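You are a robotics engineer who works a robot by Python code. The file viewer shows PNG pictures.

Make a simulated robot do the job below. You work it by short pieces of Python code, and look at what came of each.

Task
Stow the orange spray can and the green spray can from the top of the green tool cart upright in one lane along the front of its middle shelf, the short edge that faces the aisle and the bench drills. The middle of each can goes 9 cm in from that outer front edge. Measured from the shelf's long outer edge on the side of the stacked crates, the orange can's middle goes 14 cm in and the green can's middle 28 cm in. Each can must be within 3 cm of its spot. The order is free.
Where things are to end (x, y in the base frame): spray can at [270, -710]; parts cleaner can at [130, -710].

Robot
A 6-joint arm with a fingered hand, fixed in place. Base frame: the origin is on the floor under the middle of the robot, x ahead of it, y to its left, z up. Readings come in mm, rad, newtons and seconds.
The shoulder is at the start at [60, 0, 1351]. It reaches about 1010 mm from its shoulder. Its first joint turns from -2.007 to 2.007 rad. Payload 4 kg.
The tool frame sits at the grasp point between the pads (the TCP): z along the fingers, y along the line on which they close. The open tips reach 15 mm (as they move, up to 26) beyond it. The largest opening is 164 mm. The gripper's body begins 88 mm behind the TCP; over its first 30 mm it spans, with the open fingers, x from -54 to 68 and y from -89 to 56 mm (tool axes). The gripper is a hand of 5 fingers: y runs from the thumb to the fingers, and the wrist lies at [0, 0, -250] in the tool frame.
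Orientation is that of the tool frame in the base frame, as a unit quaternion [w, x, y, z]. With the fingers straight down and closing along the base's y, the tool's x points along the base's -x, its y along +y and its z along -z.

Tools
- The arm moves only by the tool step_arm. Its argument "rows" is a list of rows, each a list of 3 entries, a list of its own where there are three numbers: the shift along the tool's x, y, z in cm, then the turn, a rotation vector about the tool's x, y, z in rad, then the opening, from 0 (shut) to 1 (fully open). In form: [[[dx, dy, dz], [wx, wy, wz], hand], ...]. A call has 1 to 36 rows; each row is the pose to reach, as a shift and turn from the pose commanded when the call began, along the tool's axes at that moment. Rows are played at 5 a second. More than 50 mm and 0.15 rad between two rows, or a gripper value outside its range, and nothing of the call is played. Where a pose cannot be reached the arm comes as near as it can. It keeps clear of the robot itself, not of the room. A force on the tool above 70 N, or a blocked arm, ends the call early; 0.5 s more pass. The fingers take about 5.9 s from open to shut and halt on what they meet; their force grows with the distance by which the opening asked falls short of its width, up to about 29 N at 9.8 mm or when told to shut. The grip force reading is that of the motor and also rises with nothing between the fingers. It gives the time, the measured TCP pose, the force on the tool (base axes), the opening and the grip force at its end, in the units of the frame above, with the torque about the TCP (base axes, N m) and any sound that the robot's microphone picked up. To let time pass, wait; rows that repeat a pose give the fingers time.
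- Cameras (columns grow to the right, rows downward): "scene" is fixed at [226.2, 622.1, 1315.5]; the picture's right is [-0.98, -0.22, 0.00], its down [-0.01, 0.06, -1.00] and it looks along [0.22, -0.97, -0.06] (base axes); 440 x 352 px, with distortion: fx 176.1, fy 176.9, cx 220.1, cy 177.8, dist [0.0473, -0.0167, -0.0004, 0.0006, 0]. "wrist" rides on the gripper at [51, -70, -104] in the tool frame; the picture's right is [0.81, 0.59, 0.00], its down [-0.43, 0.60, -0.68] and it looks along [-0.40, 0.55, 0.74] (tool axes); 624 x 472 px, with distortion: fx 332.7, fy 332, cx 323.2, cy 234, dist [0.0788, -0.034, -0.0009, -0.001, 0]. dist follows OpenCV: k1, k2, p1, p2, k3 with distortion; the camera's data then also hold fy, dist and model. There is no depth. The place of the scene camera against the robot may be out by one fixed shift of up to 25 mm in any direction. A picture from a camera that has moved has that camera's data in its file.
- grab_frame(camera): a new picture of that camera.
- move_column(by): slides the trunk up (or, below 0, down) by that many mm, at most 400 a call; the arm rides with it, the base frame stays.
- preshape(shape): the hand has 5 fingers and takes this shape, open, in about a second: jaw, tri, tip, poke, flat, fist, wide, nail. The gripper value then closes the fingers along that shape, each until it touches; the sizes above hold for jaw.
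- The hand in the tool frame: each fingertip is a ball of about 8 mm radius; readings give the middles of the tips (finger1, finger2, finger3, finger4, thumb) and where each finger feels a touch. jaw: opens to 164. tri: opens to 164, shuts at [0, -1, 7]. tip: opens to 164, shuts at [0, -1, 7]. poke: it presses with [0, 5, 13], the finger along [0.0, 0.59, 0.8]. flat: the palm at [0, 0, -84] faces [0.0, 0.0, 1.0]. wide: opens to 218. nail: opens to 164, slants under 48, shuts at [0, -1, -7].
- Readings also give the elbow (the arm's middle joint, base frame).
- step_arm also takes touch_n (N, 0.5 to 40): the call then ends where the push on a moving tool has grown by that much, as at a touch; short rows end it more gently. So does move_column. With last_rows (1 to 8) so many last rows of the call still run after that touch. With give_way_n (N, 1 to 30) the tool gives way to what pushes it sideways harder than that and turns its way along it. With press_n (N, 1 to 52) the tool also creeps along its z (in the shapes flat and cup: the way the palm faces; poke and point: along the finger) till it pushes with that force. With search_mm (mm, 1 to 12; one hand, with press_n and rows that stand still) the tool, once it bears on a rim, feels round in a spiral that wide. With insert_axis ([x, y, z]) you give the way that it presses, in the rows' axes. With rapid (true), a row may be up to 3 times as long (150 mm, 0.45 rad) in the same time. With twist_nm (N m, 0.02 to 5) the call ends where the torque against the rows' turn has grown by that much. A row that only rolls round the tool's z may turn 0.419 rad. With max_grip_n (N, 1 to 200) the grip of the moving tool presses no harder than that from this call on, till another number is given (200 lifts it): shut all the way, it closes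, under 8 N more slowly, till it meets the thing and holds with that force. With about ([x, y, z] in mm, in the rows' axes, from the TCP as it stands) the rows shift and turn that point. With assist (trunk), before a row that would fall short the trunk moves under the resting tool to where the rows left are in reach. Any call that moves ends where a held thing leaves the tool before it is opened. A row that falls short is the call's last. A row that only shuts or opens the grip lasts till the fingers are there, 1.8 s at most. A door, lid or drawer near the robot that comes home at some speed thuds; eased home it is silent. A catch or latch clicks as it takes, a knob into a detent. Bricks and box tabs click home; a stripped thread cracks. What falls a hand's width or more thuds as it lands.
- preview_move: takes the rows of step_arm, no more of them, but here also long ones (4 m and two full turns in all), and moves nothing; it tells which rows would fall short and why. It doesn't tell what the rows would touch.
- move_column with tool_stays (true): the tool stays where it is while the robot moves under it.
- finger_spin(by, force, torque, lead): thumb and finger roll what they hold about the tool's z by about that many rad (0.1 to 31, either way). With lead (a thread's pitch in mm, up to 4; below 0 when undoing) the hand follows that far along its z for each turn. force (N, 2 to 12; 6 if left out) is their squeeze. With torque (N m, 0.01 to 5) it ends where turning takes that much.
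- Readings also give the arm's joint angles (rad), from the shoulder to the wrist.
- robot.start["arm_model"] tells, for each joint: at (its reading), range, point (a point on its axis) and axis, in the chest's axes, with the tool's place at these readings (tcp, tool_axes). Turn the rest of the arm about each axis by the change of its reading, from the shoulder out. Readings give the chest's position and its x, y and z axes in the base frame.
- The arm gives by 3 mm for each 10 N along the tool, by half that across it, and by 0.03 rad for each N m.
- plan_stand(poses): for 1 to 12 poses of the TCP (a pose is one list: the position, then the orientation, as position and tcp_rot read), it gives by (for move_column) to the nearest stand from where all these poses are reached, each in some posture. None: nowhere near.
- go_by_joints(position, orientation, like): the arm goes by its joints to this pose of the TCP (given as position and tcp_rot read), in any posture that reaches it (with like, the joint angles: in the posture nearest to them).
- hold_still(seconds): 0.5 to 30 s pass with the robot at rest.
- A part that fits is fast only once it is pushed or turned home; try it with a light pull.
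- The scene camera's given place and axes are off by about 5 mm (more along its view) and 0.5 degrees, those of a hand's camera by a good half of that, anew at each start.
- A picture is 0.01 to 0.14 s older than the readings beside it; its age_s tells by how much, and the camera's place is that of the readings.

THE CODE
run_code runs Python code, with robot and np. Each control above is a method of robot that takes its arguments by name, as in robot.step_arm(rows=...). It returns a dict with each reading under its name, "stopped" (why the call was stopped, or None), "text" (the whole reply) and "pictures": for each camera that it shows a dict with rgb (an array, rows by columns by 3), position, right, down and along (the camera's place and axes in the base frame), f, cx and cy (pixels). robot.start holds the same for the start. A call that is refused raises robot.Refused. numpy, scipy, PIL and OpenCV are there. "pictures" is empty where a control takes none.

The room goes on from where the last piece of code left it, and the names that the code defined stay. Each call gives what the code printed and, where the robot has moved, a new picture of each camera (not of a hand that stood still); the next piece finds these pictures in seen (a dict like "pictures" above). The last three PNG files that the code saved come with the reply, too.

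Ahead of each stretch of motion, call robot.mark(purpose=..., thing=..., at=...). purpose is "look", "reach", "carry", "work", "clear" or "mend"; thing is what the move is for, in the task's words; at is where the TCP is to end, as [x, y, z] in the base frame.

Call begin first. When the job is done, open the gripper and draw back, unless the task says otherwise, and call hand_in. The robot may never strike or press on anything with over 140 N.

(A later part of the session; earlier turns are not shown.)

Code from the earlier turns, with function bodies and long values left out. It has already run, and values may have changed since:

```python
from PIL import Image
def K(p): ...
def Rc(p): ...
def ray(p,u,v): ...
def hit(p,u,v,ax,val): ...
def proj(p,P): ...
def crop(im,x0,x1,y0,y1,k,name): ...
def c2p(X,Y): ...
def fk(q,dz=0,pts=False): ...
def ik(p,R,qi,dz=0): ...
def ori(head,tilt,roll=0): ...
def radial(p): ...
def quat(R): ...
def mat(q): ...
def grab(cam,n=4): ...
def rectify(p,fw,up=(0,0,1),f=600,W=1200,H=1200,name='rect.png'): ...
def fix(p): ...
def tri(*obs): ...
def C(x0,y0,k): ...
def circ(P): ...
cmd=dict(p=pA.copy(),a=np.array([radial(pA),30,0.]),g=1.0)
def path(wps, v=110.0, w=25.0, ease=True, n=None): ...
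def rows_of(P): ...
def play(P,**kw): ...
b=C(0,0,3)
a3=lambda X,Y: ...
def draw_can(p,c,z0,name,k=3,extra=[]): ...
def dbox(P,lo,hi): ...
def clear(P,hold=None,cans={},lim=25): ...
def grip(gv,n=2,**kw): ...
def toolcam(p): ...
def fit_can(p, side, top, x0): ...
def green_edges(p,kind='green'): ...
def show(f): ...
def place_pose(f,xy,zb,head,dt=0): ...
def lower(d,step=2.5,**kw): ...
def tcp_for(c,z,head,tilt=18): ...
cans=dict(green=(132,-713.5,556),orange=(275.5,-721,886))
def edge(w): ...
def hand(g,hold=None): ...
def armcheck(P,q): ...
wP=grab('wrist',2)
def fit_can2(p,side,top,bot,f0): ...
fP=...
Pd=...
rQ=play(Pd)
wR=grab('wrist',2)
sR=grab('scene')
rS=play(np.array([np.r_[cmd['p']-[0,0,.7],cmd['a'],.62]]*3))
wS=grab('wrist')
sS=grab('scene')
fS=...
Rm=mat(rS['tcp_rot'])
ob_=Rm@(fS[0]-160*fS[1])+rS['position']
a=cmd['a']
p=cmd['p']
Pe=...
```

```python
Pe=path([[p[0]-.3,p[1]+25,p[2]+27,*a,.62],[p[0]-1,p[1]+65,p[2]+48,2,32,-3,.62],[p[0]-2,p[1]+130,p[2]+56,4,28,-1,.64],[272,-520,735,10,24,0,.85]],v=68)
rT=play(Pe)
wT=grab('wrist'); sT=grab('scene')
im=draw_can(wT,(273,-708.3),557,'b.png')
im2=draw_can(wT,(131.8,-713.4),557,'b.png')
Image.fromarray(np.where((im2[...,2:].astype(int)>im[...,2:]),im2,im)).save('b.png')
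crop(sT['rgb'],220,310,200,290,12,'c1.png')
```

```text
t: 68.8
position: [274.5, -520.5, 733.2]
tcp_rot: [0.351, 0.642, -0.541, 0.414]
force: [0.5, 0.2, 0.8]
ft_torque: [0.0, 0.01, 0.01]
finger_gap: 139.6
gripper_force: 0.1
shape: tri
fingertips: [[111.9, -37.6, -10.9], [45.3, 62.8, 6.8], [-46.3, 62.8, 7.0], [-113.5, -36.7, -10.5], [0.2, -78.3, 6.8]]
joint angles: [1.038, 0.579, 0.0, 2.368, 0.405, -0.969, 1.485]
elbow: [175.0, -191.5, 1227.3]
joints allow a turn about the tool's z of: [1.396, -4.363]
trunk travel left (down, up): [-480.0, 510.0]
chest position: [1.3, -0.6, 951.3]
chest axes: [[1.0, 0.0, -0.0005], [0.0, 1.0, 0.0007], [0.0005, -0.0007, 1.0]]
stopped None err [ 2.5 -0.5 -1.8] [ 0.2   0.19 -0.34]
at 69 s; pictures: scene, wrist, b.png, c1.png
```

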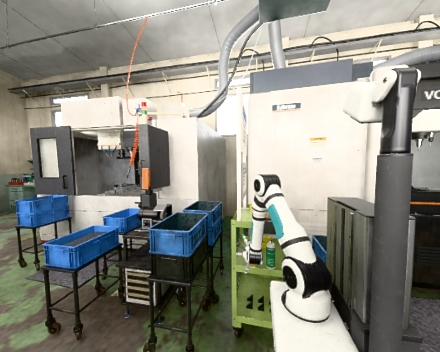

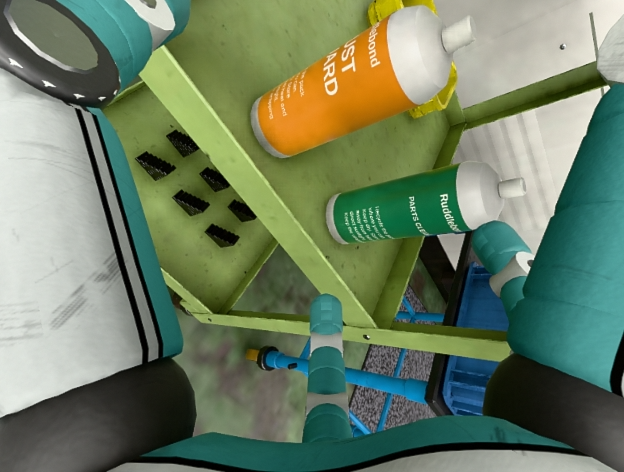

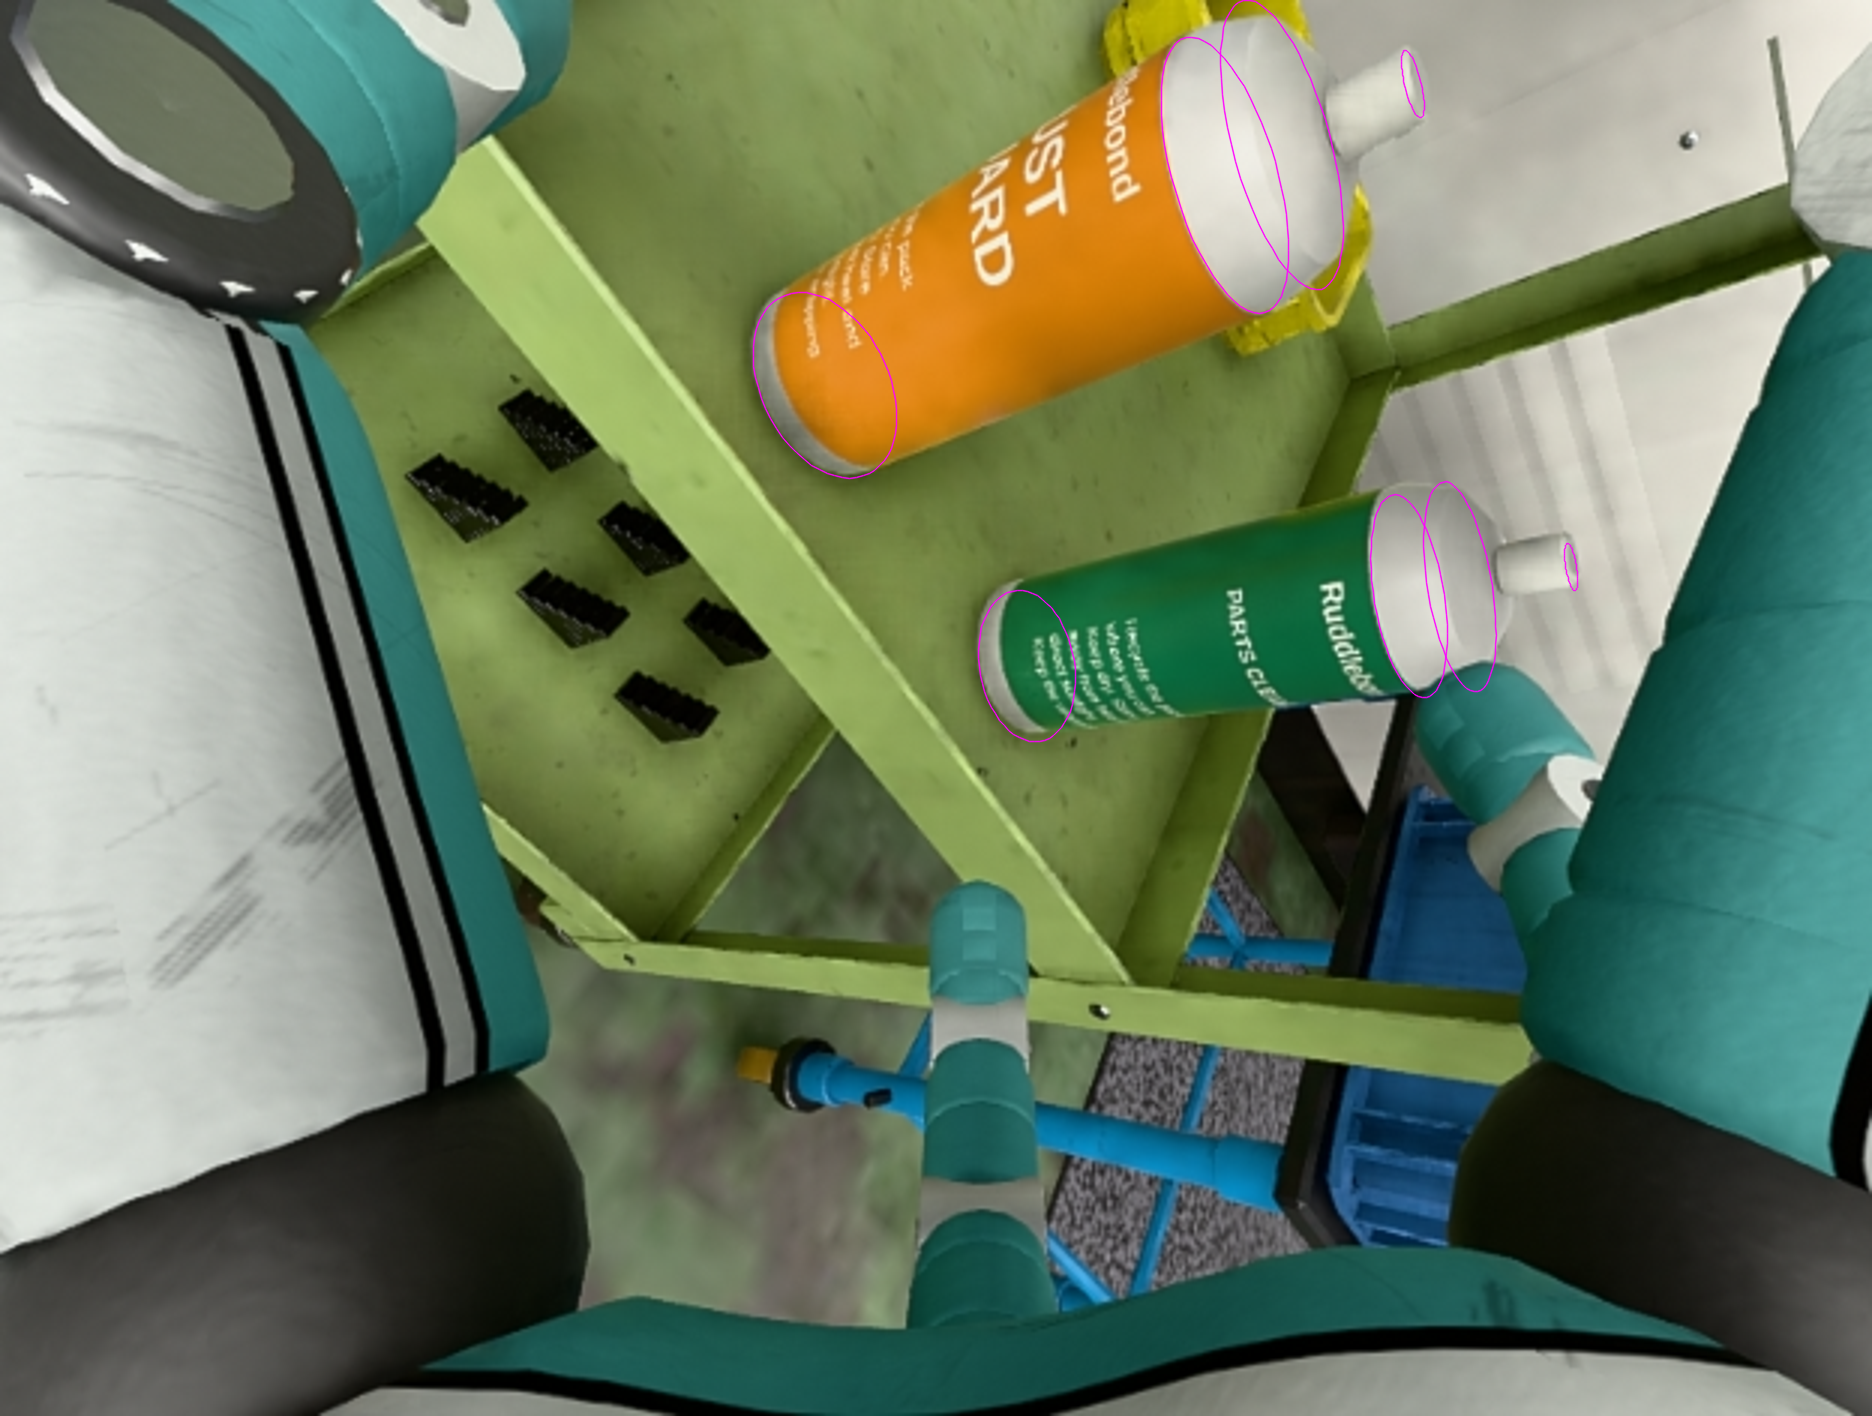

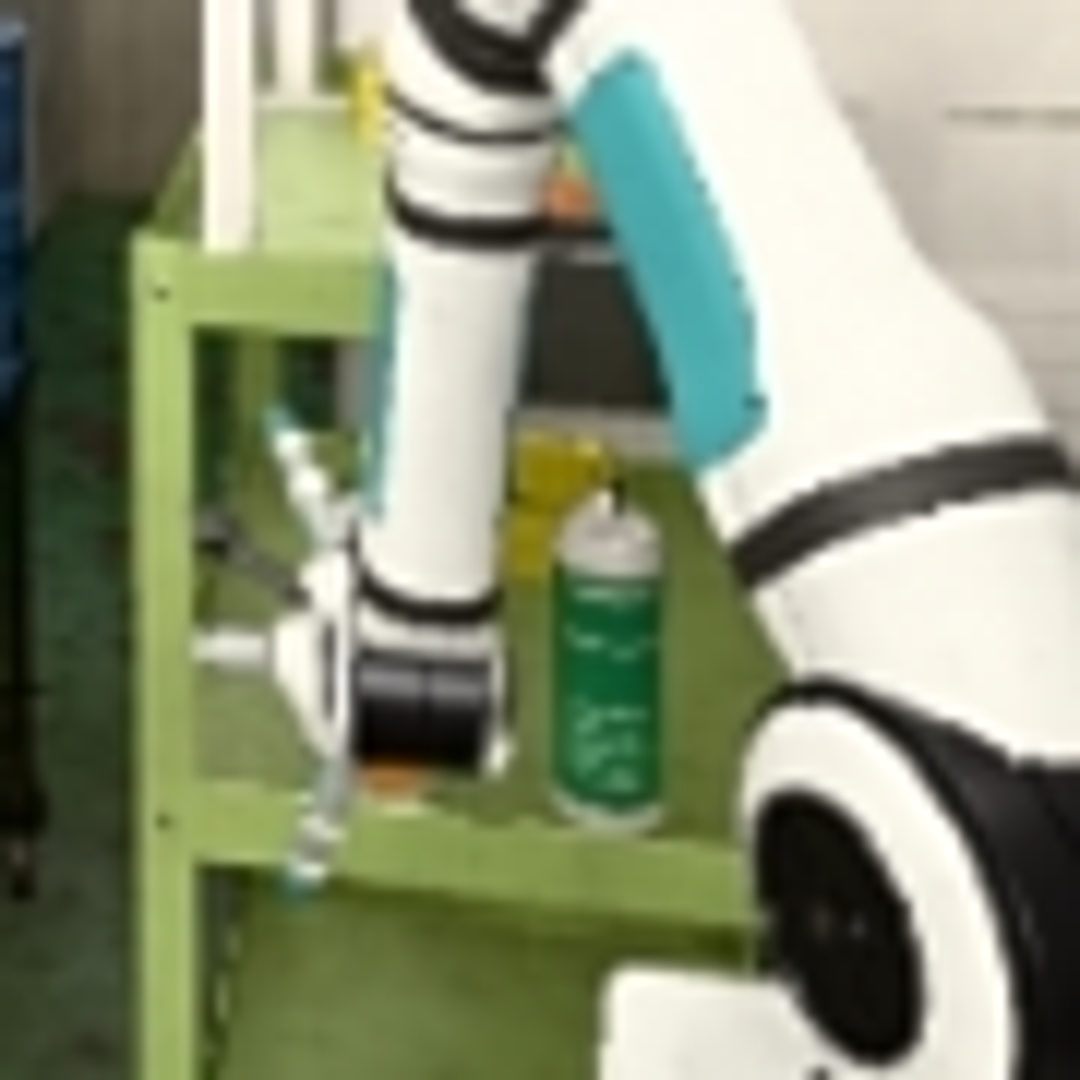

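Request:
hand_in()

```text
Handed in.
```

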